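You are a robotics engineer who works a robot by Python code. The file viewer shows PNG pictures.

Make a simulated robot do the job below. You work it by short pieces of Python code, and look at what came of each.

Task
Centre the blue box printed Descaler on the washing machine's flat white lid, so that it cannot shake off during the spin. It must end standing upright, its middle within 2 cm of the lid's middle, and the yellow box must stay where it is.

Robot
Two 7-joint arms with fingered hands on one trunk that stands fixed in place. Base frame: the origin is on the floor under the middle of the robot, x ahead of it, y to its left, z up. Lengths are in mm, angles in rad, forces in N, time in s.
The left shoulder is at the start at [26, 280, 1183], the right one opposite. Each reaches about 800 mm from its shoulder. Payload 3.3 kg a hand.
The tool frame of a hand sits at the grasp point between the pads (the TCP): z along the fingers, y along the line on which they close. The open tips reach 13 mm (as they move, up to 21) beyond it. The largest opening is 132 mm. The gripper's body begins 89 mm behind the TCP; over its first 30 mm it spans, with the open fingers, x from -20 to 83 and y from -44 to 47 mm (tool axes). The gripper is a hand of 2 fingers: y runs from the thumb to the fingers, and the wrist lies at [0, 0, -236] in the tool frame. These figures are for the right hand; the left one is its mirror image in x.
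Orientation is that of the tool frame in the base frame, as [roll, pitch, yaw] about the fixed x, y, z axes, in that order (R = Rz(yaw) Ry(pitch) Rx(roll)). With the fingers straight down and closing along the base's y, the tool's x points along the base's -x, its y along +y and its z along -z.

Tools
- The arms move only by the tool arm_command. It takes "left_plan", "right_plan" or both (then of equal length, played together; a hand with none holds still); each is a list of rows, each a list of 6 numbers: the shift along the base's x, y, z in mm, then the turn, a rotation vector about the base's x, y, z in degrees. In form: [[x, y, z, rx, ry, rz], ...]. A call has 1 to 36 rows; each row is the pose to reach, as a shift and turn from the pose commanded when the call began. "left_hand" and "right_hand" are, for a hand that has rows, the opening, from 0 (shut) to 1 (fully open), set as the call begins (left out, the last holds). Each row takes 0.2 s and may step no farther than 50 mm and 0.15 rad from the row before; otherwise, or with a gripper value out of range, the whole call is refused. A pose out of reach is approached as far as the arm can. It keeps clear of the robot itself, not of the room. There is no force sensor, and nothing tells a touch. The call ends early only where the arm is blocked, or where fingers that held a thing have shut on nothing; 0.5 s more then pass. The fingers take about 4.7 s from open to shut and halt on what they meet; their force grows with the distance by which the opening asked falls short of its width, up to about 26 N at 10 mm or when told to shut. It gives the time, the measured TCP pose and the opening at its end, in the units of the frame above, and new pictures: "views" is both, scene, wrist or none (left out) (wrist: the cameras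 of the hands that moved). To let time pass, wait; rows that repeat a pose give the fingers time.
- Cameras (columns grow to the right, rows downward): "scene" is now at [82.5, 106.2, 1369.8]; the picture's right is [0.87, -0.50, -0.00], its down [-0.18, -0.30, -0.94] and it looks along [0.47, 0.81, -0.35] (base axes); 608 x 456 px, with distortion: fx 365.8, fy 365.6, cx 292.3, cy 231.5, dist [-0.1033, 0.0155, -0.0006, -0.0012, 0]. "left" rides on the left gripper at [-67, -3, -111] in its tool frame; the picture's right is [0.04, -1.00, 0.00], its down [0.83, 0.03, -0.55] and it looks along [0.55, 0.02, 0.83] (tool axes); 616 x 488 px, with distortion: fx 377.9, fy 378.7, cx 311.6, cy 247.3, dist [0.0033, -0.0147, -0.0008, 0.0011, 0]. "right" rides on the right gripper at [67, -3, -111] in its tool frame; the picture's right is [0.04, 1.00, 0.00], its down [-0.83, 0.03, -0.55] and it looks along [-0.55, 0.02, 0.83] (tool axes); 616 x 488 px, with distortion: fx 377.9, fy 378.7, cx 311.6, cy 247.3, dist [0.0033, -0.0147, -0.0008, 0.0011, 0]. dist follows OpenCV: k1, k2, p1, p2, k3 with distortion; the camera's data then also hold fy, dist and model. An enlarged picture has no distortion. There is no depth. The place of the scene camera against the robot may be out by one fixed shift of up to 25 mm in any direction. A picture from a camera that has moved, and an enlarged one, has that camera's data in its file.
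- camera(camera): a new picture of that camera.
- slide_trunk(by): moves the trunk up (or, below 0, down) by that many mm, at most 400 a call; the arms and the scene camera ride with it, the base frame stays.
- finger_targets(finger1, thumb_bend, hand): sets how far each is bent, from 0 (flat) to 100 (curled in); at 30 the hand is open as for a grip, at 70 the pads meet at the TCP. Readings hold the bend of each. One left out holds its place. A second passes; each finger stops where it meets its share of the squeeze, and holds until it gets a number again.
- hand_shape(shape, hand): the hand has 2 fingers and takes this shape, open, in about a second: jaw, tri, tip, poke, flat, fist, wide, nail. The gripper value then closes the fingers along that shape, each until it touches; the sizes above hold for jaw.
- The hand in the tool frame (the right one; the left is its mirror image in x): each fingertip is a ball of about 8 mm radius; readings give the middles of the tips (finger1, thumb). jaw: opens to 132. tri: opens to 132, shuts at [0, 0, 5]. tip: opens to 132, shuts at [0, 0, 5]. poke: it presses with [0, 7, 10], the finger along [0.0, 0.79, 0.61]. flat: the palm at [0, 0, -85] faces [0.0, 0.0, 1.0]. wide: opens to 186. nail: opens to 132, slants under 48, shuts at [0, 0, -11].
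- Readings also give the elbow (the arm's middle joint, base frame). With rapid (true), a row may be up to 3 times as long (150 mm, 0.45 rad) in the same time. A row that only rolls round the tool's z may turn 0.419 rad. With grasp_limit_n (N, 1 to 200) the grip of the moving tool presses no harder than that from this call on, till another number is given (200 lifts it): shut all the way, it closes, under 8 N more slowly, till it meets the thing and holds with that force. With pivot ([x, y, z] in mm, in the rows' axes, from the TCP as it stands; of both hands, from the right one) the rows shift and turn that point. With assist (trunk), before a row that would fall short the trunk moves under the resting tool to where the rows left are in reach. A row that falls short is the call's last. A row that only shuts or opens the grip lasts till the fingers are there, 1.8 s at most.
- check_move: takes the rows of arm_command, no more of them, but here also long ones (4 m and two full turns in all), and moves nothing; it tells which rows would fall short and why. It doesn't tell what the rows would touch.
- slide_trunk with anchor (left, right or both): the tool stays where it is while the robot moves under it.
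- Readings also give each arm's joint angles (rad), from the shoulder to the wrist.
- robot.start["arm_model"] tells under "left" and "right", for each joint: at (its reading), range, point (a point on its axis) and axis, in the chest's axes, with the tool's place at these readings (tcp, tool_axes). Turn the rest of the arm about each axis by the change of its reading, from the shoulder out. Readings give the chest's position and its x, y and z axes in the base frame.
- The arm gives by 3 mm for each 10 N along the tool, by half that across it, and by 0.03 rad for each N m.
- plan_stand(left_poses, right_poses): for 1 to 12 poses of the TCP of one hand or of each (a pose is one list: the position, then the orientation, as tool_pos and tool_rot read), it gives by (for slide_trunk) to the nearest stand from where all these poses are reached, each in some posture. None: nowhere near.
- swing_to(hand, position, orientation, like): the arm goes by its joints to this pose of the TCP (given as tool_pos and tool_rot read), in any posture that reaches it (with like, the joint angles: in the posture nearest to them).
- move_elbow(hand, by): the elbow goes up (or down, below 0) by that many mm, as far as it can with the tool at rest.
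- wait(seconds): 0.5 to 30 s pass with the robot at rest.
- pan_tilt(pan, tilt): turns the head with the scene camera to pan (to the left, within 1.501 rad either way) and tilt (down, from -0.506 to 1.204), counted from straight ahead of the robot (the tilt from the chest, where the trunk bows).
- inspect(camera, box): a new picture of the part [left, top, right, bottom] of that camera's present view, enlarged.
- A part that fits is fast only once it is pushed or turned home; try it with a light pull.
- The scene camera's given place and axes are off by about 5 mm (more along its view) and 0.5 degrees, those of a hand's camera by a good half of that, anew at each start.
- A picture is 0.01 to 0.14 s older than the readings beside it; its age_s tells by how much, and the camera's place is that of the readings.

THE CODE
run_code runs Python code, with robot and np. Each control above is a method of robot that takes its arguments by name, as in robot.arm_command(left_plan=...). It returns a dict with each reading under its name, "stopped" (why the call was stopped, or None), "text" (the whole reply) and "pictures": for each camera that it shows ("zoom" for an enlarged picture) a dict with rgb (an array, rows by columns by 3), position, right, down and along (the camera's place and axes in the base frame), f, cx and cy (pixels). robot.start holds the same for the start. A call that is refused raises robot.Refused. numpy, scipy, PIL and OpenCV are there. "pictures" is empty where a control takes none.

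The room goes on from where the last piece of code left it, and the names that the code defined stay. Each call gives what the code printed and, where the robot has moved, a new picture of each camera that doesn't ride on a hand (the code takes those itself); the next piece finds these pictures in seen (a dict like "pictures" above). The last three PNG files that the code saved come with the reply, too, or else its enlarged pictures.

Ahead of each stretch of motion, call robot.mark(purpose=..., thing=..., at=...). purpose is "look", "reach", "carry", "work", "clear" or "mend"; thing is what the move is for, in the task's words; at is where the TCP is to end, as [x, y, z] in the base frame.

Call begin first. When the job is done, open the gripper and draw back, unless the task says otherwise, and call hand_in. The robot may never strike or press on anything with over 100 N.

Request:
begin()

```text
The code runs in /workdir/runs/start0.
time: 0.0
left_tool_pos: [282.9, 362.5, 1164.4]
left_tool_rot: [-3.141, 0.001, -3.141]
left_finger_gap: 131.8
left_shape: jaw
left_bend: [30.0, 30.0]
left_fingertips: [[-0.2, 74.0, 5.0], [0.0, -74.5, 5.1]]
left_joint angles: [-0.045, 2.559, 0.557, 1.939, -1.396, 1.028, -2.334]
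left_elbow: [69.8, 430.3, 1431.2]
right_tool_pos: [283.9, 19.1, 1121.4]
right_tool_rot: [-3.141, 0.0, -3.14]
right_finger_gap: 131.9
right_shape: jaw
right_bend: [30.0, 30.0]
right_fingertips: [[0.4, 73.7, 4.0], [0.4, -74.0, 4.5]]
right_joint angles: [2.541, -0.222, -1.714, 1.431, -1.312, 0.955, 1.714]
right_elbow: [193.7, -190.2, 1406.9]
trunk travel left (down, up): [-465.0, 296.0]
chest position: [8.9, 3.1, 1182.7]
chest axes: [[0.9995, -0.0001, -0.0313], [0.0, 1.0, -0.0018], [0.0313, 0.0018, 0.9995]]
head pan, tilt: [1.047, 0.353]
at 0 s; pictures: scene
```

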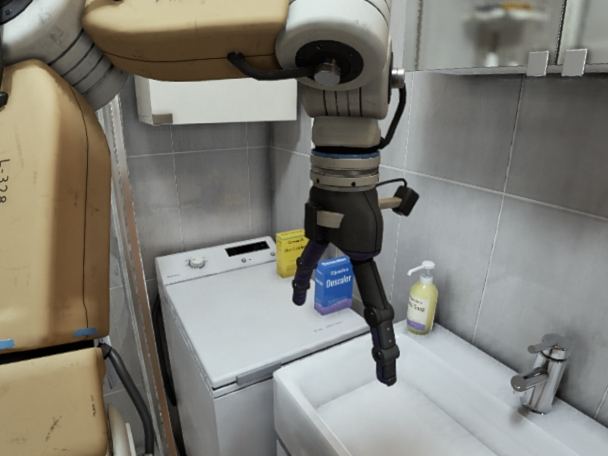

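```python
from PIL import Image
import json
s=robot.start
print(s.keys())
print(s['arm_model'])
p=s['pictures']['scene']
print({k:v for k,v in p.items() if k!='rgb'})
P0=p
Image.fromarray(p['rgb']).resize((1216,912),Image.LANCZOS).save('s0.png')
r=robot.camera(camera='left'); L0=r['pictures']['left']; Image.fromarray(L0['rgb']).save('l0.png')
print({k:v for k,v in L0.items() if k!='rgb'})
r=robot.inspect(camera='scene',box=[140,200,400,410]); Z0=r['pictures']['zoom']; Image.fromarray(Z0['rgb']).save('z0.png')
print({k:v for k,v in Z0.items() if k!='rgb'}, Z0['rgb'].shape)
```

```text
dict_keys(['stopped', 'text', 'time', 'left_tool_pos', 'left_tool_rot', 'left_finger_gap', 'left_shape', 'left_bend', 'left_fingertips', 'left_joint angles', 'left_elbow', 'right_tool_pos', 'right_tool_rot', 'right_finger_gap', 'right_shape', 'right_bend', 'right_fingertips', 'right_joint angles', 'right_elbow', 'trunk travel left (down, up)', 'chest position', 'chest axes', 'head pan, tilt', 'pictures', 'arm_model'])
{'left': {'at': [-0.04625, 2.55883, 0.55606, 1.93871, -1.39626, 1.0287, -2.33333], 'range': [[-1.15192, 2.96706], [-0.40143, 2.56563], [-2.56563, 2.56563], [0.03491, 2.51327], [-1.46608, 1.46608], [-2.00713, 2.00713], [-3.00197, 3.00197]], 'point': [[17.0, 212.0, 1.3], [17.0, 278.1, 1.4], [20.1, 326.0, 74.3], [52.0, 425.4, 251.7], [218.2, 314.8, 263.5], [263.3, 356.8, 228.6], [265.1, 357.0, 173.6]], 'axis': [[0.0001, -1.0, -0.0018], [0.999, 0.0001, -0.0437], [-0.0365, -0.5489, -0.8351], [0.5069, 0.71, -0.4888], [-0.3438, -0.3535, -0.87], [-0.6905, 0.723, -0.0209], [-0.0339, -0.0035, 0.9994]], 'slides': [False, False, False, False, False, False, False], 'tcp': [271.3, 357.7, -7.6], 'tool_axes': [[-0.9994, 0.0, -0.0339], [-0.0001, 1.0, 0.0035], [0.0339, 0.0035, -0.9994]]}, 'right':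 {'at': [2.54155, -0.22096, -1.71461, 1.431, -1.31196, 0.95557, 1.71391], 'range': [[-1.15192, 2.96706], [-0.40143, 2.56563], [-2.56563, 2.56563], [0.03491, 2.51327], [-1.46608, 1.46608], [-2.00713, 2.00713], [-3.00197, 3.00197]], 'point': [[17.0, -216.3, 0.5], [17.0, -282.3, 0.4], [64.9, -263.3, 70.9], [176.7, -191.6, 228.1], [206.6, 6.1, 223.4], [265.1, 14.5, 184.5], [266.9, 14.7, 129.5]], 'axis': [[0.0001, -1.0, -0.0018], [0.8268, 0.0011, -0.5626], [0.5489, 0.2177, 0.8071], [-0.8359, 0.1388, 0.531], [0.544, 0.0809, 0.8352], [-0.1435, 0.9897, -0.0024], [0.0329, 0.0023, -0.9995]], 'slides': [False, False, False, False, False, False, False], 'tcp': [272.9, 15.1, -51.8], 'tool_axes': [[-0.9995, -0.0009, -0.0329], [-0.001, 1.0, 0.0023], [0.0329, 0.0023, -0.9995]]}}
{'position': array([  82.5,  106.2, 1369.8]), 'right': array([ 0.8657, -0.5006, -0.0013]), 'down': array([-0.1753, -0.3008, -0.9374]), 'along': array([ 0.4689,  0.8117, -0.3481]), 'f': 365.8, 'cx': 292.3, 'cy': 231.5, 'fy': 365.6, 'dist': array([-0.1033,  0.0155, -0.0006, -0.0012,  0.    ]), 'model': 'radial', 'age_s': 0.031}
{'position': array([ 348.8,  359.3, 1276.4]), 'right': array([-0.0399, -0.9992,  0.    ]), 'down': array([-0.8333,  0.0333,  0.5519]), 'along': array([-0.5515,  0.022 , -0.8339]), 'f': 377.9, 'cx': 311.6, 'cy': 247.3, 'fy': 378.7, 'dist': array([ 0.0033, -0.0147, -0.0008,  0.0011,  0.    ]), 'model': 'radial', 'age_s': 0.021}
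{'position': array([  82.5,  106.2, 1369.8]), 'right': array([ 0.8657, -0.5006, -0.0013]), 'down': array([-0.1753, -0.3008, -0.9374]), 'along': array([ 0.4689,  0.8117, -0.3481]), 'f': 760.0, 'cx': 352.8, 'cy': 66.5, 'age_s': 0.031} (454, 608, 3)
at 0 s; pictures: s0.png, l0.png, z0.png
```

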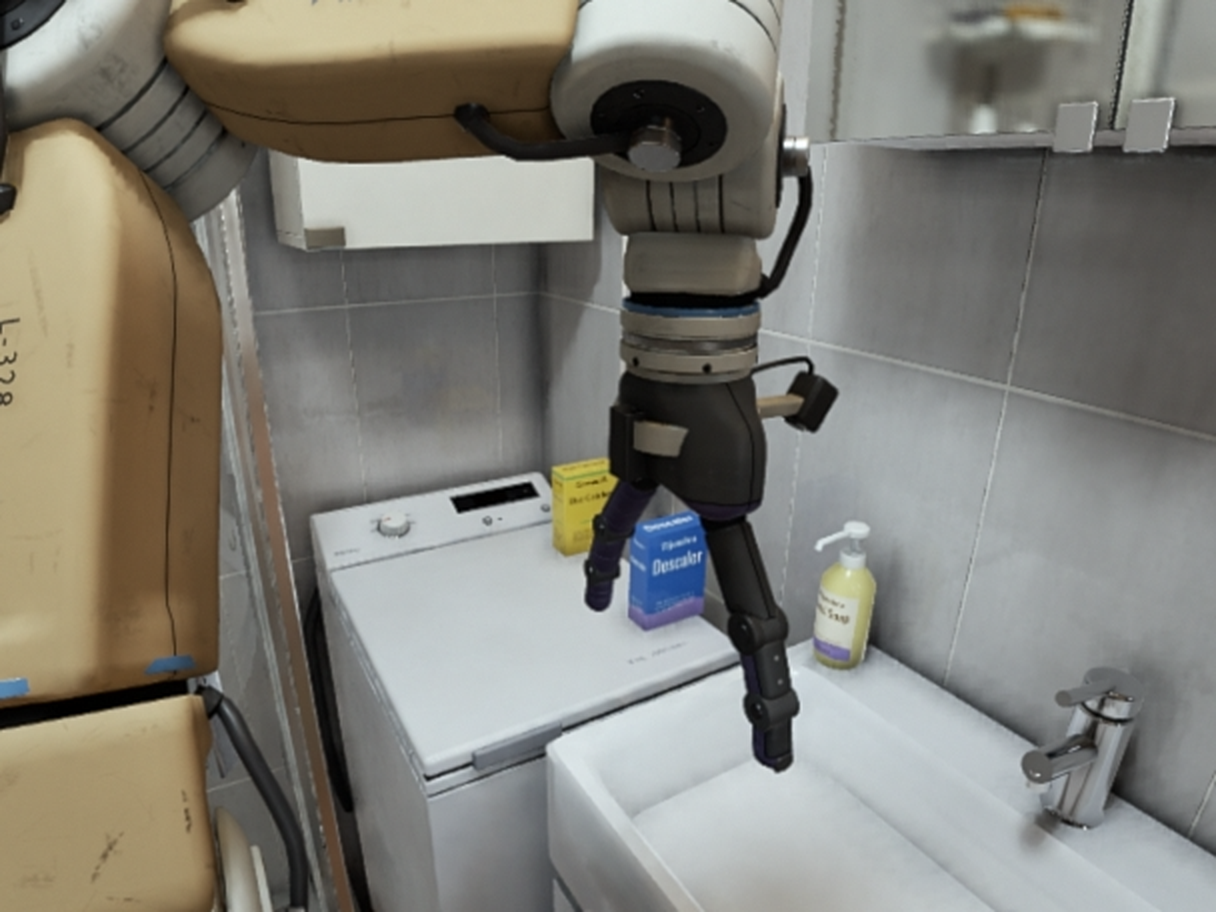

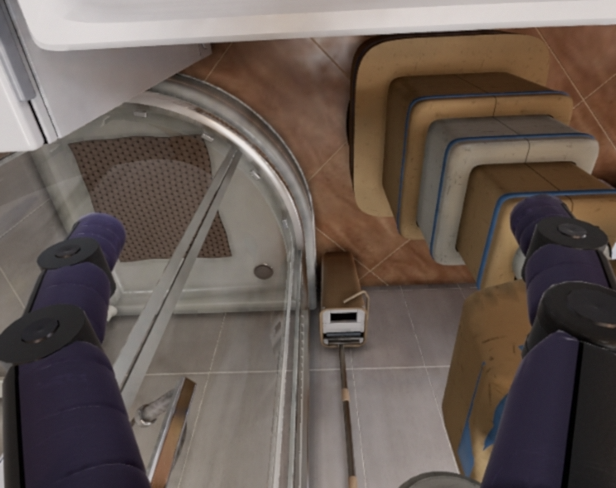

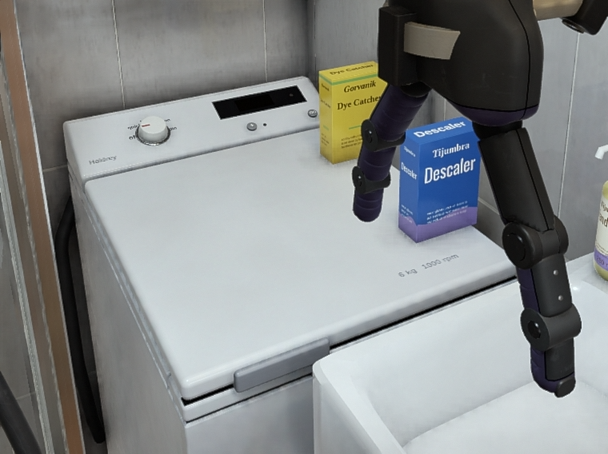

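```python
r=robot.camera(camera='right'); R0=r['pictures']['right']; Image.fromarray(R0['rgb']).save('r0.png')
def zoom(box,name,cam='scene',scale=2):
    r=robot.inspect(camera=cam,box=box); Z=r['pictures']['zoom']
    im=Image.fromarray(Z['rgb']); im.resize((im.width*scale,im.height*scale),Image.LANCZOS).save(name)
    print(name,{k:v for k,v in Z.items() if k!='rgb'}, Z['rgb'].shape)
    return Z
Z1=zoom([260,220,390,340],'z1.png')
Z2=zoom([140,240,320,420],'z2.png')
```

```text
z1.png {'position': array([  82.5,  106.2, 1369.8]), 'right': array([ 0.8657, -0.5006, -0.0013]), 'down': array([-0.1753, -0.3008, -0.9374]), 'along': array([ 0.4689,  0.8117, -0.3481]), 'f': 1361.1, 'cx': 179.3, 'cy': 42.9, 'age_s': 0.031} (454, 608, 3)
z2.png {'position': array([  82.5,  106.2, 1369.8]), 'right': array([ 0.8657, -0.5006, -0.0013]), 'down': array([-0.1753, -0.3008, -0.9374]), 'along': array([ 0.4689,  0.8117, -0.3481]), 'f': 878.5, 'cx': 460.9, 'cy': -20.6, 'age_s': 0.031} (454, 608, 3)
at 0 s; pictures: r0.png, z1.png, z2.png
```

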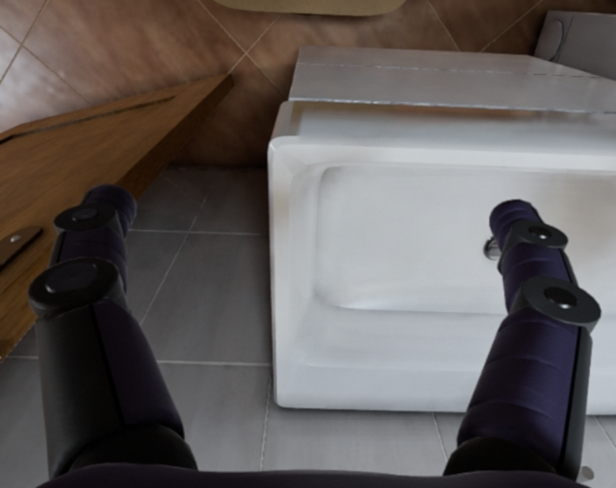

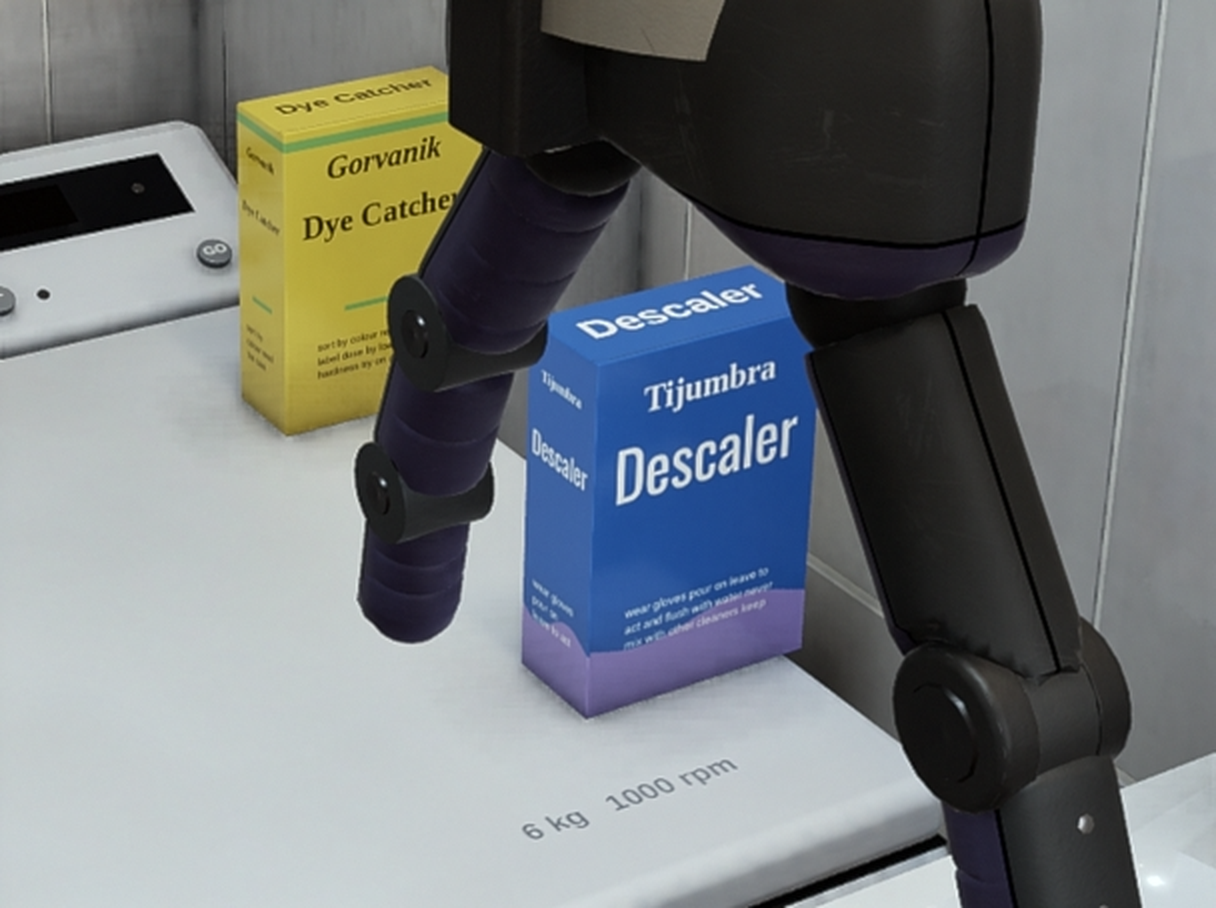

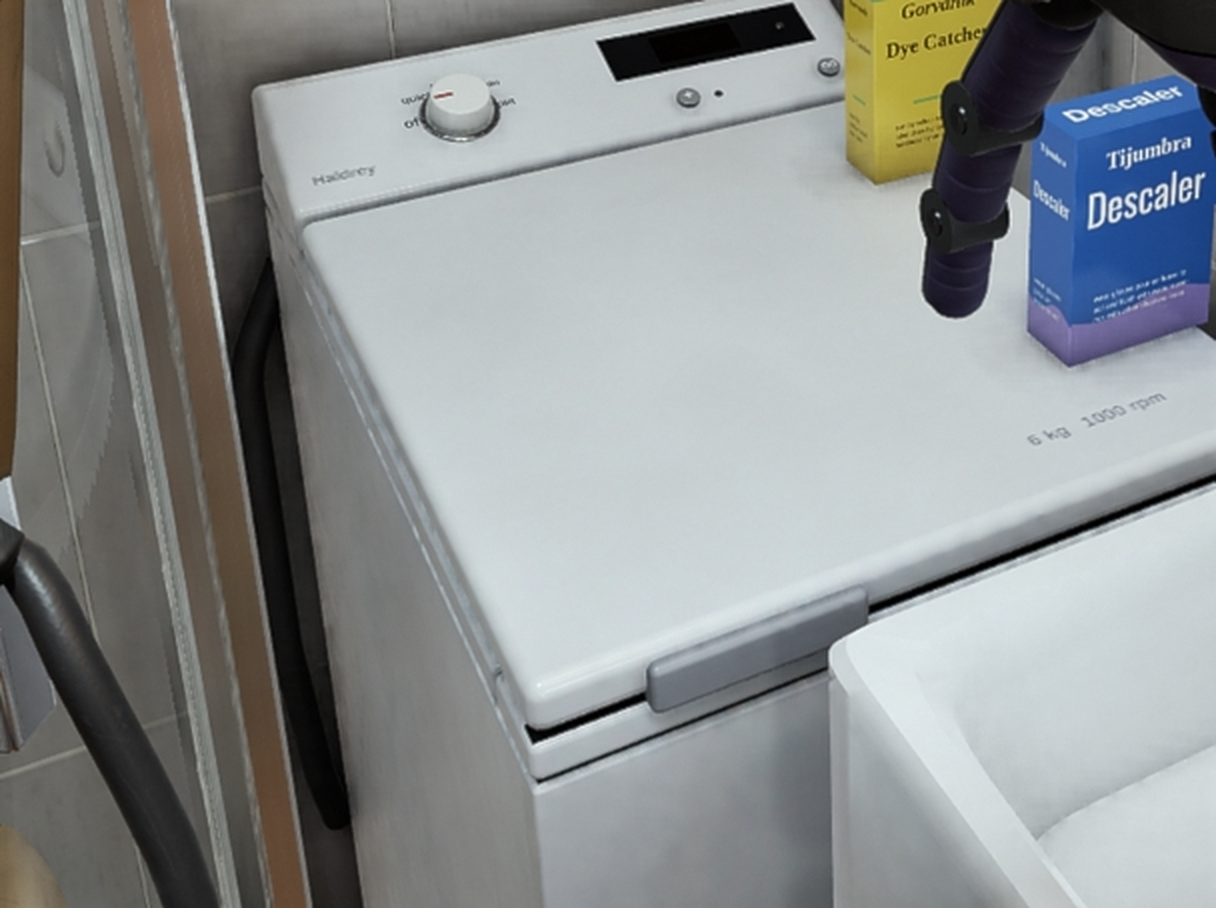

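```python
Z3=zoom([0,0,200,170],'z3.png',cam='left')
Z4=zoom([195,345,295,420],'z4.png')
```

```text
z3.png {'position': array([ 348.8,  359.3, 1276.4]), 'right': array([-0.0399, -0.9992,  0.    ]), 'down': array([-0.8333,  0.0333,  0.5519]), 'along': array([-0.5515,  0.022 , -0.8339]), 'f': 1062.8, 'cx': 893.7, 'cy': 704.5, 'age_s': 0.021} (488, 616, 3)
z4.png {'position': array([  82.5,  106.2, 1369.8]), 'right': array([ 0.8657, -0.5006, -0.0013]), 'down': array([-0.1753, -0.3008, -0.9374]), 'along': array([ 0.4689,  0.8117, -0.3481]), 'f': 2058.5, 'cx': 578.9, 'cy': -646.2, 'age_s': 0.031} (454, 608, 3)
at 0 s; pictures: z3.png, z4.png
```

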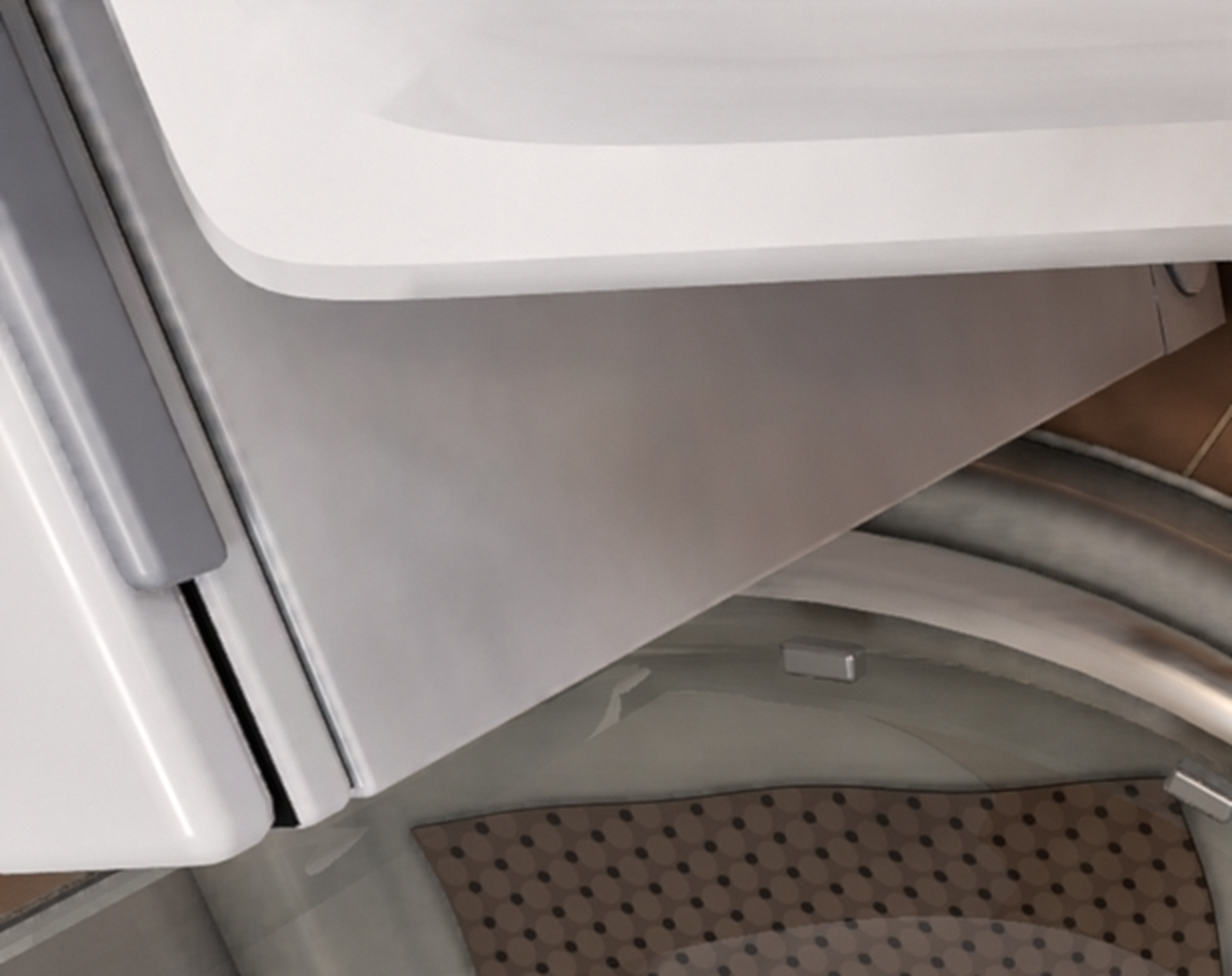

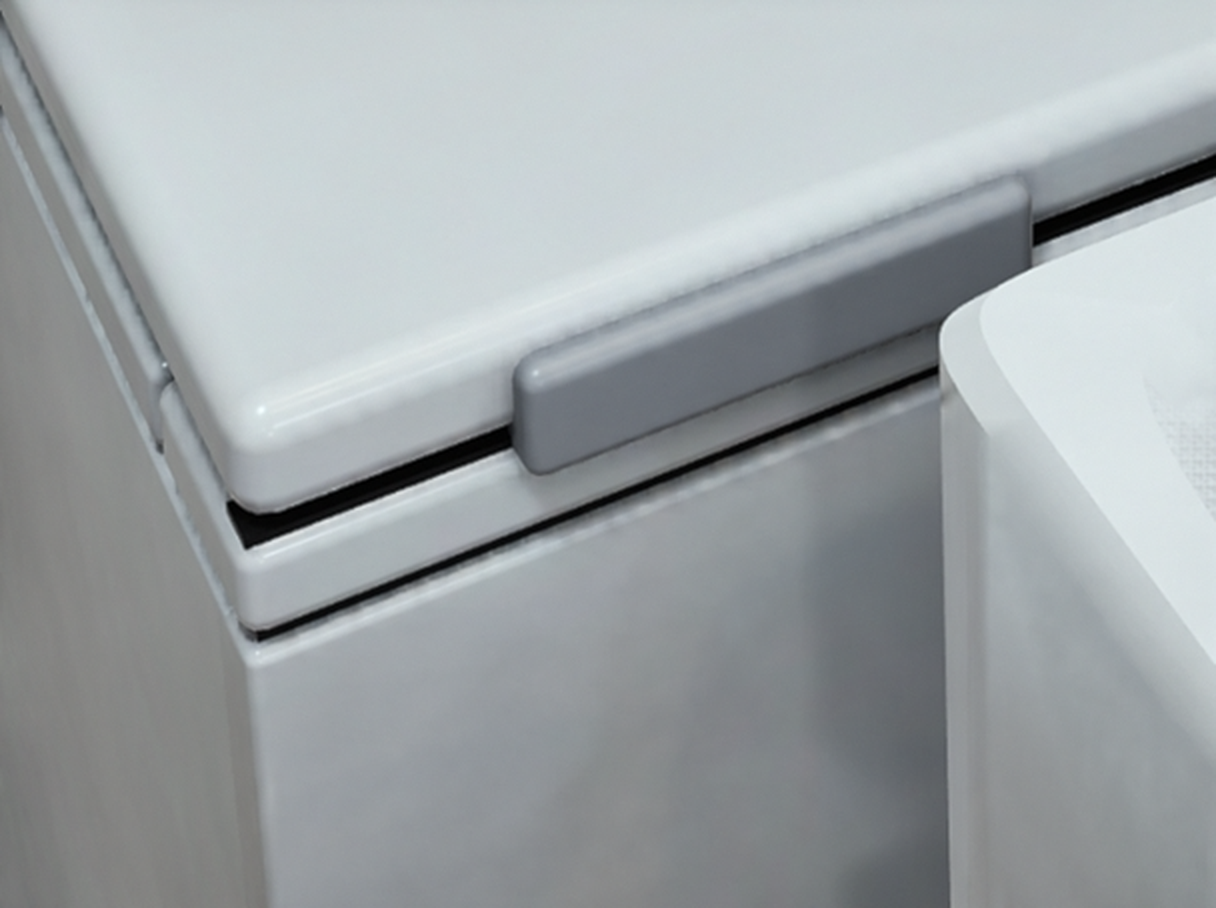

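```python
import cv2
def ray(P,u,v,sc=1):
    u=(u+0.5)/sc-0.5; v=(v+0.5)/sc-0.5
    if 'dist' in P:
        K=np.array([[P['f'],0,P['cx']],[0,P.get('fy',P['f']),P['cy']],[0,0,1]])
        x,y=cv2.undistortPointsIter(np.array([[[u,v]]],float),K,np.array(P['dist']),None,None,(3,50,1e-9))[0,0]
    else:
        x=(u-P['cx'])/P['f']; y=(v-P['cy'])/P['f']
    d=np.array(P['right'])*x+np.array(P['down'])*y+np.array(P['along'])
    return np.array(P['position'],float),d/np.linalg.norm(d)
def tri(*rs):
    A=np.zeros((3,3));b=np.zeros(3)
    for o,d in rs:
        M=np.eye(3)-np.outer(d,d);A+=M;b+=M@o
    x=np.linalg.solve(A,b)
    return x.round(1),[round(float(np.linalg.norm(np.cross(x-o,d))),1) for o,d in rs]
def onz(r,z):
    o,d=r; return (o+d*(z-o[2])/d[2]).round(1)
def proj(P,X):
    X=np.atleast_2d(np.array(X,float))-P['position']
    c=np.stack([X@P['right'],X@P['down'],X@P['along']],1)
    K=np.array([[P['f'],0,P['cx']],[0,P.get('fy',P['f']),P['cy']],[0,0,1]])
    uv,_=cv2.projectPoints(c,np.zeros(3),np.zeros(3),K,np.array(P.get('dist',np.zeros(5)),float))
    return uv[:,0]
print('black gap corner',tri(ray(Z3,298,826,2),ray(Z4,246,548,2)))
print('lower gap corner',tri(ray(Z3,354,789,2),ray(Z4,257,638,2)))
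print('handle lower left',tri(ray(Z3,222,564,2),ray(Z4,538,473,2)))
for z in (850,870,900):
    print(z)
    for n,(Z,u,v) in dict(FL=(Z2,533,690),BL=(Z2,305,226),Bk=(Z2,840,105),Fr=(Z2,1200,437),R1=(Z1,510,445),R2=(Z1,890,735),bx1=(Z1,522,664),bx2=(Z1,587,717),bx3=(Z1,802,648),y1=(Z1,243,400),y2=(Z1,287,436)).items():
        print(n,onz(ray(Z,u,v,2),z))
# fingertips check
from scipy.spatial.transform import Rotation as Rot
Rl=Rot.from_euler('xyz',s['left_tool_rot']).as_matrix()
for t in s['left_fingertips']:
    X=np.array(s['left_tool_pos'])+Rl@np.array(t); print(X,proj(Z0,X),proj(Z1,X)*2)
```

```text
black gap corner (array([220.3, 672. , 830.6]), [8.7, 8.7])
lower gap corner (array([221.1, 673. , 808.5]), [8.1, 8.1])
handle lower left (array([271.8, 668. , 825.6]), [8.9, 8.9])
850
FL [226.4 668.2 850. ]
BL [ 229.1 1105.5  850. ]
Bk [ 587.7 1095.3  850. ]
Fr [563.4 667.  850. ]
R1 [626.7 926.4 850. ]
R2 [624.3 690.2 850. ]
bx1 [541.9 788.3 850. ]
bx2 [542.9 749.8 850. ]
bx3 [632.9 747.3 850. ]
y1 [ 551.8 1016.2  850. ]
y2 [552.3 978.6 850. ]
870
FL [220.8 646.6 870. ]
BL [ 223.4 1067.1  870. ]
Bk [ 568.3 1057.3  870. ]
Fr [544.9 645.5 870. ]
R1 [605.7 894.9 870. ]
R2 [603.5 667.8 870. ]
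bx1 [524.2 762.  870. ]
bx2 [525.2 725.1 870. ]
bx3 [611.7 722.7 870. ]
y1 [533.8 981.1 870. ]
y2 [534.3 945.1 870. ]
900
FL [212.5 614.1 900. ]
BL [ 215.  1009.4  900. ]
Bk [ 539.1 1000.2  900. ]
Fr [517.2 613.1 900. ]
R1 [574.3 847.5 900. ]
R2 [572.2 634.1 900. ]
bx1 [497.7 722.7 900. ]
bx2 [498.6 687.9 900. ]
bx3 [579.9 685.7 900. ]
y1 [506.7 928.6 900. ]
y2 [507.1 894.7 900. ]
[ 283.06118912  436.49713226 1159.35634704] [[367.72881378 176.04545914]] [[412.07265378 478.174538  ]]
[ 282.94921032  287.99700663 1159.34415611] [[552.67652877 325.91620031]] [[1074.52616659 1014.98786907]]
at 0 s; pictures: none, as the robot has not moved
```

```python
Z5=zoom([345,335,425,395],'z5.png')
Z6=zoom([260,255,340,315],'z6.png')
```

```text
z5.png {'position': array([  82.5,  106.2, 1369.8]), 'right': array([ 0.8657, -0.5006, -0.0013]), 'down': array([-0.1753, -0.3008, -0.9374]), 'along': array([ 0.4689,  0.8117, -0.3481]), 'f': 2553.6, 'cx': -363.5, 'cy': -731.4, 'age_s': 0.031} (454, 608, 3)
z6.png {'position': array([  82.5,  106.2, 1369.8]), 'right': array([ 0.8657, -0.5006, -0.0013]), 'down': array([-0.1753, -0.3008, -0.9374]), 'along': array([ 0.4689,  0.8117, -0.3481]), 'f': 2737.1, 'cx': 245.3, 'cy': -176.2, 'age_s': 0.031} (454, 608, 3)
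at 0 s; pictures: z5.png, z6.png
```

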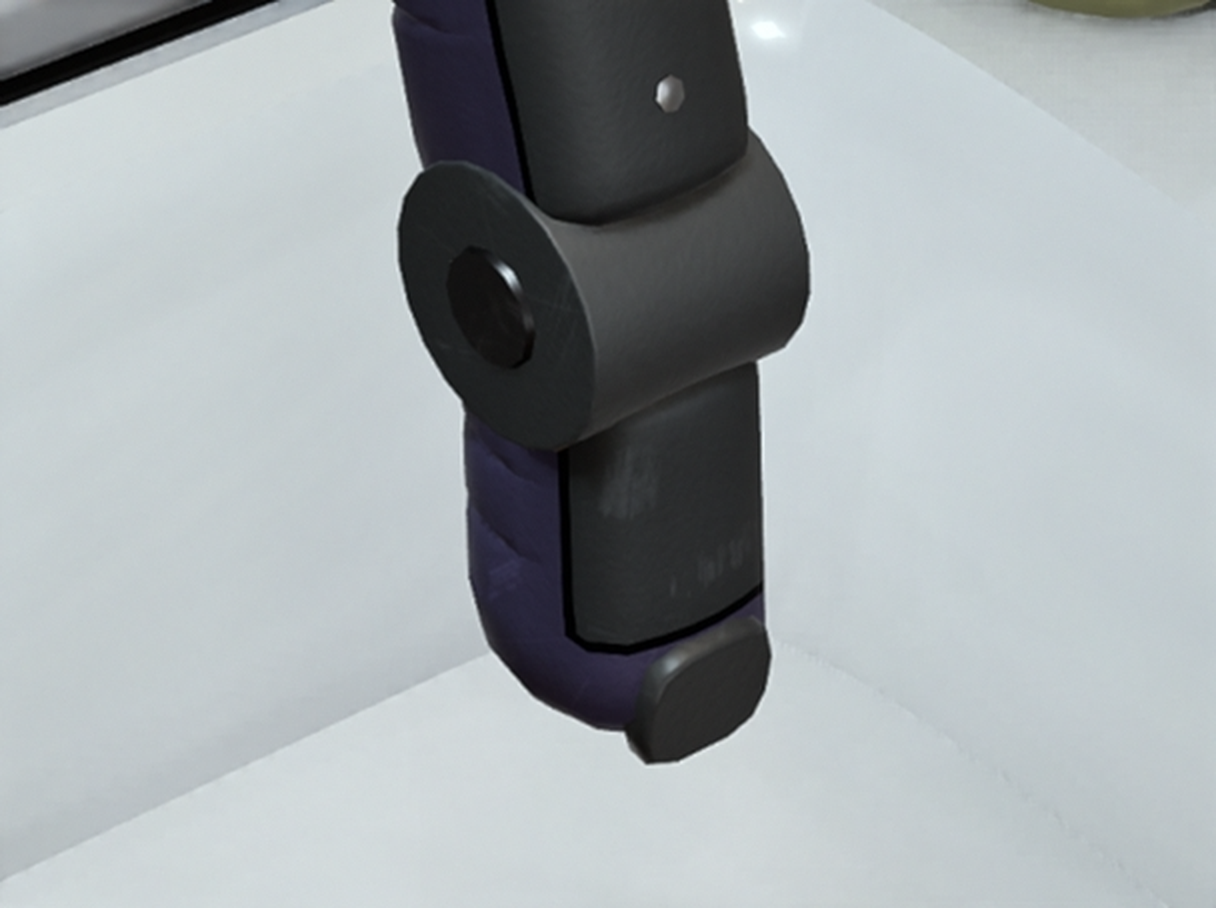

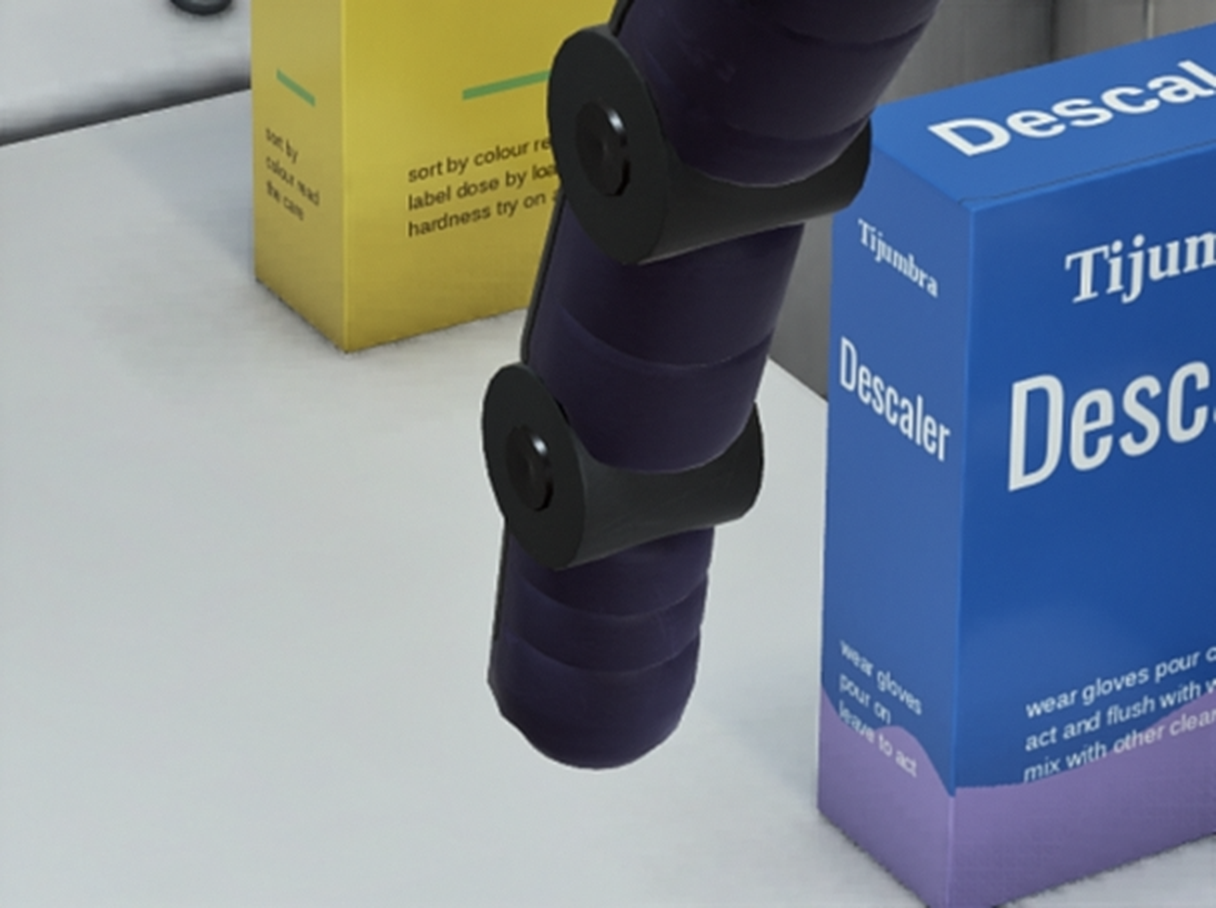

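```python
from scipy.optimize import least_squares
tips=[np.array(s['left_tool_pos'])+Rl@np.array(t) for t in s['left_fingertips']]
def adj(P,x):
    Q=dict(P); R=Rot.from_rotvec(x[3:6]).as_matrix()
    Q['position']=P['position']+x[:3]
    for k in('right','down','along'):Q[k]=R@P[k]
    return Q
pairs=[((298,826),(246,548)),((354,789),(257,638)),((222,564),(538,473))]
def res(x):
    o=[]
    for X,(Z,u,v) in zip(tips,[(Z6,594,672),(Z5,612,592)]):
        a,d=ray(adj(Z,x),u,v,2); o+=list(np.cross(X-a,d)/1.0)
    for a,b in pairs:
        o1,d1=ray(Z3,*a,2);o2,d2=ray(adj(Z4,x),*b,2)
        n=np.cross(d1,d2);n/=np.linalg.norm(n);o.append((o1-o2)@n/5)
    o+=list(x[:3]/15)+list(x[3:]/0.006)
    return np.array(o)
f=least_squares(res,np.zeros(6)); xs=f.x; print(xs.round(4),f.fun.round(2))
for a,b in pairs: print(tri(ray(Z3,*a,2),ray(adj(Z4,xs),*b,2)))
print('top corner',tri(ray(Z3,188,835,2),ray(adj(Z4,xs),262,405,2)))
for z in (850,860,):
    print(z)
    for n,(Z,u,v) in dict(FL=(Z2,533,690),BL=(Z2,305,226),Bk=(Z2,840,105),Fr=(Z2,1200,437),R1=(Z1,510,445),R2=(Z1,890,735),bx1=(Z1,522,664),bx2=(Z1,587,717),bx3=(Z1,802,648),y1=(Z1,243,400),y2=(Z1,287,436)).items():
        print(n,onz(ray(adj(Z,xs),u,v,2),z))
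for z in (980,990,1000):
    print(z,[onz(ray(adj(Z1,xs),u,v,2),z) for u,v in[(597,366),(752,266),(548,315)]])
```

```text
[5.23860e+00 5.66210e+00 1.57174e+01 3.90000e-03 9.00000e-04 1.80000e-03] [ 0.26 -0.15  0.   -0.04  0.23  0.14 -0.49 -0.31 -0.7   0.35  0.38  1.05
  0.66  0.15  0.3 ]
(array([223.8, 662.1, 856.1]), [1.2, 1.2])
(array([224.5, 662.9, 835.1]), [0.8, 0.8])
(array([273.3, 656. , 854. ]), [1.8, 1.8])
top corner (array([230. , 666.4, 880. ]), [1.1, 1.1])
850
FL [235.  695.6 850. ]
BL [ 237.5 1151.4  850. ]
Bk [ 609.4 1140.8  850. ]
Fr [583.4 694.7 850. ]
R1 [649.3 964.5 850. ]
R2 [646.3 718.8 850. ]
bx1 [561.3 820.6 850. ]
bx2 [562.3 780.7 850. ]
bx3 [655.3 778.1 850. ]
y1 [ 572.  1058.1  850. ]
y2 [ 572.5 1018.9  850. ]
860
FL [232.3 684.7 860. ]
BL [ 234.7 1132.   860. ]
Bk [ 599.6 1121.6  860. ]
Fr [574.1 683.8 860. ]
R1 [638.8 948.6 860. ]
R2 [635.9 707.5 860. ]
bx1 [552.5 807.4 860. ]
bx2 [553.5 768.2 860. ]
bx3 [644.7 765.7 860. ]
y1 [ 563.  1040.4  860. ]
y2 [ 563.5 1002.   860. ]
980 [array([569.1, 790.4, 980. ]), array([665., 830., 980.]), array([577.4, 832.5, 980. ])]
990 [array([557.3, 773.7, 990. ]), array([650.8, 812.3, 990. ]), array([565.3, 814.8, 990. ])]
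1000 [array([ 545.4,  756.9, 1000. ]), array([ 636.6,  794.6, 1000. ]), array([ 553.3,  797. , 1000. ])]
at 0 s; pictures: none, as the robot has not moved
```

```python
for z in (875,882):
    print(z)
    for n,(Z,u,v) in dict(FL=(Z2,533,690),BL=(Z2,305,226),Bk=(Z2,840,105),Fr=(Z2,1200,437),R1=(Z1,510,445),R2=(Z1,890,735),bx1=(Z1,522,664),bx2=(Z1,587,717),bx3=(Z1,802,648),y1=(Z1,243,400),y2=(Z1,287,436)).items():
        print(n,onz(ray(adj(Z,xs),u,v,2),z))
for z in (1005,1010,1015):
    print(z,[onz(ray(adj(Z1,xs),u,v,2),z) for u,v in[(597,366),(752,266),(548,315)]])
S0=adj(P0,xs)
print('soap',onz(ray(S0,840,660,2),880),onz(ray(S0,840,660,2),900),onz(ray(S0,840,660,2),920))
print('sink corner',tri(ray(Z3,245,255,2),ray(adj(Z4,xs),985,300,2)))
def onk(r,k,val):
    o,d=r; return (o+d*(val-o[k])/d[k]).round(1)
for y in (1150,1200,1250):print('room corner',onk(ray(S0,541,293,2),1,y))
for y in (1000,1050,1100):print('wall cab',onk(ray(S0,305,250,2),1,y),onk(ray(S0,592,240,2),1,y))
for x in (500,550,600,650):print('mirror cab',onk(ray(S0,812,142,2),0,x),onk(ray(S0,1216,130,2),0,x))
```

```text
875
FL [228.2 668.3 875. ]
BL [ 230.5 1102.9  875. ]
Bk [ 585.  1092.7  875. ]
Fr [560.3 667.5 875. ]
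R1 [623.1 924.7 875. ]
R2 [620.3 690.5 875. ]
bx1 [539.2 787.5 875. ]
bx2 [540.2 749.4 875. ]
bx3 [628.8 747.  875. ]
y1 [ 549.4 1013.9  875. ]
y2 [549.9 976.6 875. ]
882
FL [226.2 660.7 882. ]
BL [ 228.6 1089.3  882. ]
Bk [ 578.2 1079.3  882. ]
Fr [553.8 659.8 882. ]
R1 [615.8 913.6 882. ]
R2 [613.  682.5 882. ]
bx1 [533.  778.3 882. ]
bx2 [534.  740.7 882. ]
bx3 [621.4 738.3 882. ]
y1 [ 543.1 1001.5  882. ]
y2 [543.5 964.7 882. ]
1005 [array([ 539.5,  748.6, 1005. ]), array([ 629.5,  785.7, 1005. ]), array([ 547.2,  788.1, 1005. ])]
1010 [array([ 533.5,  740.2, 1010. ]), array([ 622.3,  776.9, 1010. ]), array([ 541.2,  779.2, 1010. ])]
1015 [array([ 527.6,  731.8, 1015. ]), array([ 615.2,  768. , 1015. ]), array([ 535.1,  770.3, 1015. ])]
soap [696.2 575.4 880. ] [672.1 557.1 900. ] [648.  538.7 920. ]
sink corner (array([327.2, 588.9, 917.7]), [1.1, 1.1])
room corner [ 605.6 1150.  1243.5]
room corner [ 630.5 1200.  1236.6]
room corner [ 655.5 1250.  1229.8]
wall cab [ 233.6 1000.  1334.2] [ 609.9 1000.  1330.4]
wall cab [ 241.8 1050.  1331.3] [ 639.3 1050.  1327.3]
wall cab [ 250.  1100.  1328.4] [ 668.7 1100.  1324.2]
mirror cab [ 500.   506.4 1424.9] [ 500.   255.6 1423.1]
mirror cab [ 550.   554.3 1429.7] [ 550.   273.  1427.7]
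mirror cab [ 600.   602.1 1434.5] [ 600.   290.5 1432.2]
mirror cab [ 650.   650.  1439.3] [ 650.   307.9 1436.8]
at 0 s; pictures: none, as the robot has not moved
```

```python
def Rtool(yaw,down,flip=False):
    # fingers along azimuth yaw, pitched down; closing axis level; camera (-x tool) above/ahead unless flip
    yaw=np.radians(yaw);a=np.radians(down)
    z=np.array([np.cos(yaw)*np.cos(a),np.sin(yaw)*np.cos(a),-np.sin(a)])
    y=np.array([-np.sin(yaw),np.cos(yaw),0])*(-1 if flip else 1)
    return np.stack([np.cross(y,z),y,z],1)
def eul(R): return [float(v) for v in Rot.from_matrix(R).as_euler('xyz')]
import warnings; warnings.simplefilter('ignore')
for yaw in (0,15,90):
  for down in (5,20,35,50,70,89):
    try:
        r=robot.plan_stand(left_poses=[[572,759,985]+eul(Rtool(yaw,down))])
        print(yaw,down,r['text'])
    except Exception as e: print(yaw,down,e)
```

```text
0 5 by: None
0 20 by: None
0 35 by: None
0 50 by: None
0 70 by: None
0 89 by: None
15 5 by: -200.0
15 20 by: -100.0
15 35 by: None
15 50 by: None
15 70 by: None
15 89 by: None
90 5 by: None
90 20 by: None
90 35 by: None
90 50 by: None
90 70 by: None
90 89 by: None
at 0 s; pictures: scene
```

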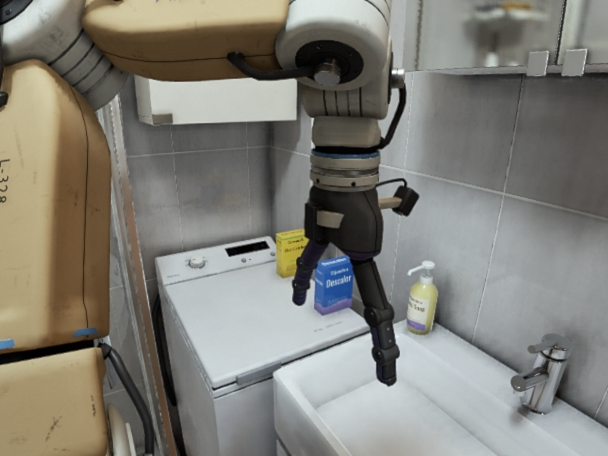

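```python
M=s['arm_model']['left']
q0=np.array(M['at']);rng=np.array(M['range']);pts=np.array(M['point']);axs=np.array(M['axis']);axs/=np.linalg.norm(axs,axis=1)[:,None]
CP=np.array(s['chest position']);CA=np.array(s['chest axes']).T
def fk(q,cp=CP,ca=CA,allp=False):
    R=np.eye(3);t=np.zeros(3);P=[]
    for i in range(7):
        P.append(R@pts[i]+t)
        Ri=Rot.from_rotvec(axs[i]*(q[i]-q0[i])).as_matrix()
        t=R@(pts[i]-Ri@pts[i])+t;R=R@Ri
    p=cp+ca@(R@np.array(M['tcp'])+t);Rt=ca@R@np.array(M['tool_axes']).T
    if allp:return p,Rt,np.array([cp+ca@x for x in P])
    return p,Rt
print(fk(q0,allp=True))
for e in (0.035,0.2,0.4,0.6,1.0):
    q=q0.copy();q[3]=e;q[4]=0;P=fk(q,allp=True)[2];print(e,np.linalg.norm(P[5]-P[1]))
for yaw in (0,5,10,15,20,25,30):
  o=[]
  for down in (0,10,20,30,40):
        r=robot.plan_stand(left_poses=[[565,759,975]+eul(Rtool(yaw,down))])
        o.append(r['text'])
  print(yaw,o)
print('place')
for yaw in (10,20,30,40,50,60):
  o=[]
  for down in (0,10,20,30,40):
        r=robot.plan_stand(left_poses=[[412,865,975]+eul(Rtool(yaw,down))])
        o.append(r['text'])
  print(yaw,o)
```

```text
(array([ 279.82647,  360.75919, 1165.96825]), array([[-9.99961370e-01,  9.60000000e-06,  2.60183000e-03],
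       [ 3.89200000e-05,  1.00000631e+00,  1.69769000e-03],
       [-2.60183000e-03,  1.70138000e-03, -9.99967670e-01]]), array([[  25.93219,  215.10064, 1183.08565],
       [  25.93532,  281.20082, 1183.06662],
       [  31.31554,  329.23173, 1255.74692],
       [  68.75221,  428.94786, 1431.88083],
       [ 235.23845,  318.35248, 1438.67195],
       [ 279.22353,  360.28515, 1402.30217],
       [ 279.30113,  360.38597, 1347.27297]]))
0.035 560.8502568378977
0.2 562.8034784096355
0.4 560.0472913563038
0.6 551.7044926871666
1.0 518.6495822382976
0 ['by: None', 'by: None', 'by: None', 'by: None', 'by: None']
5 ['by: None', 'by: None', 'by: None', 'by: None', 'by: None']
10 ['by: -200.0', 'by: -200.0', 'by: None', 'by: None', 'by: None']
15 ['by: -200.0', 'by: -200.0', 'by: -100.0', 'by: None', 'by: None']
20 ['by: -200.0', 'by: -200.0', 'by: -100.0', 'by: -100.0', 'by: None']
25 ['by: -200.0', 'by: -200.0', 'by: -100.0', 'by: -100.0', 'by: None']
30 ['by: -200.0', 'by: -200.0', 'by: -100.0', 'by: -100.0', 'by: None']
place
10 ['by: None', 'by: None', 'by: None', 'by: None', 'by: None']
20 ['by: -200.0', 'by: -200.0', 'by: None', 'by: None', 'by: None']
30 ['by: -200.0', 'by: -200.0', 'by: -100.0', 'by: -100.0', 'by: None']
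40 ['by: -200.0', 'by: -200.0', 'by: -100.0', 'by: -100.0', 'by: -100.0']
50 ['by: -200.0', 'by: -200.0', 'by: -100.0', 'by: -100.0', 'by: -100.0']
60 ['by: -200.0', 'by: -200.0', 'by: -100.0', 'by: -100.0', 'by: -100.0']
at 0 s; pictures: scene
```

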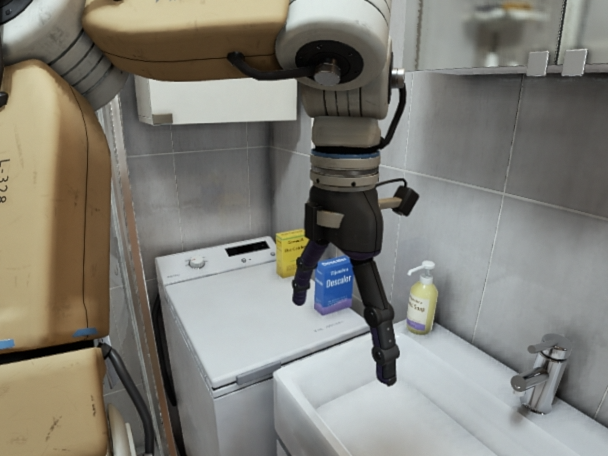

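```python
Image.fromarray(L0['rgb']).resize((1232,976),Image.LANCZOS).save('l0.png')
for z in (0,60,120):
    print(z,[tuple(onz(ray(L0,u,v),z)[:2]) for u,v in [(178,73),(230,98),(280,143),(305,190),(315,240),(317,305)]])
for y in (700,800,900,1000,1100,1200):
    print(y,onk(ray(S0,240,200,2),1,y),onk(ray(S0,352,905,2),1,y))
Z7=zoom([60,60,260,456],'z7.png')
```

```text
0 [(np.float64(168.3), np.float64(782.3)), (np.float64(88.3), np.float64(632.2)), (np.float64(-64.0), np.float64(484.2)), (np.float64(-242.2), np.float64(407.2)), (np.float64(-461.0), np.float64(378.0)), (np.float64(-807.2), np.float64(381.1))]
60 [(np.float64(176.8), np.float64(762.4)), (np.float64(100.6), np.float64(619.4)), (np.float64(-44.6), np.float64(478.3)), (np.float64(-214.4), np.float64(405.0)), (np.float64(-422.9), np.float64(377.1)), (np.float64(-752.9), np.float64(380.1))]
120 [(np.float64(185.3), np.float64(742.5)), (np.float64(112.8), np.float64(606.6)), (np.float64(-25.2), np.float64(472.4)), (np.float64(-186.6), np.float64(402.7)), (np.float64(-384.9), np.float64(376.2)), (np.float64(-698.5), np.float64(379.1))]
700 [ 142.8  700.  1389. ] [136.6 700.  687.2]
800 [ 152.2  800.  1389.6] [144.9 800.  568.5]
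900 [ 161.5  900.  1390.2] [153.2 900.  449.8]
1000 [ 170.9 1000.  1390.8] [ 161.5 1000.   331. ]
1100 [ 180.2 1100.  1391.4] [ 169.8 1100.   212.3]
1200 [ 189.6 1200.  1392. ] [ 178.1 1200.    93.6]
z7.png {'position': array([  82.5,  106.2, 1369.8]), 'right': array([ 0.8657, -0.5006, -0.0013]), 'down': array([-0.1753, -0.3008, -0.9374]), 'along': array([ 0.4689,  0.8117, -0.3481]), 'f': 388.6, 'cx': 382.9, 'cy': 194.4, 'age_s': 0.031} (454, 608, 3)
at 0 s; pictures: l0.png, z7.png
```

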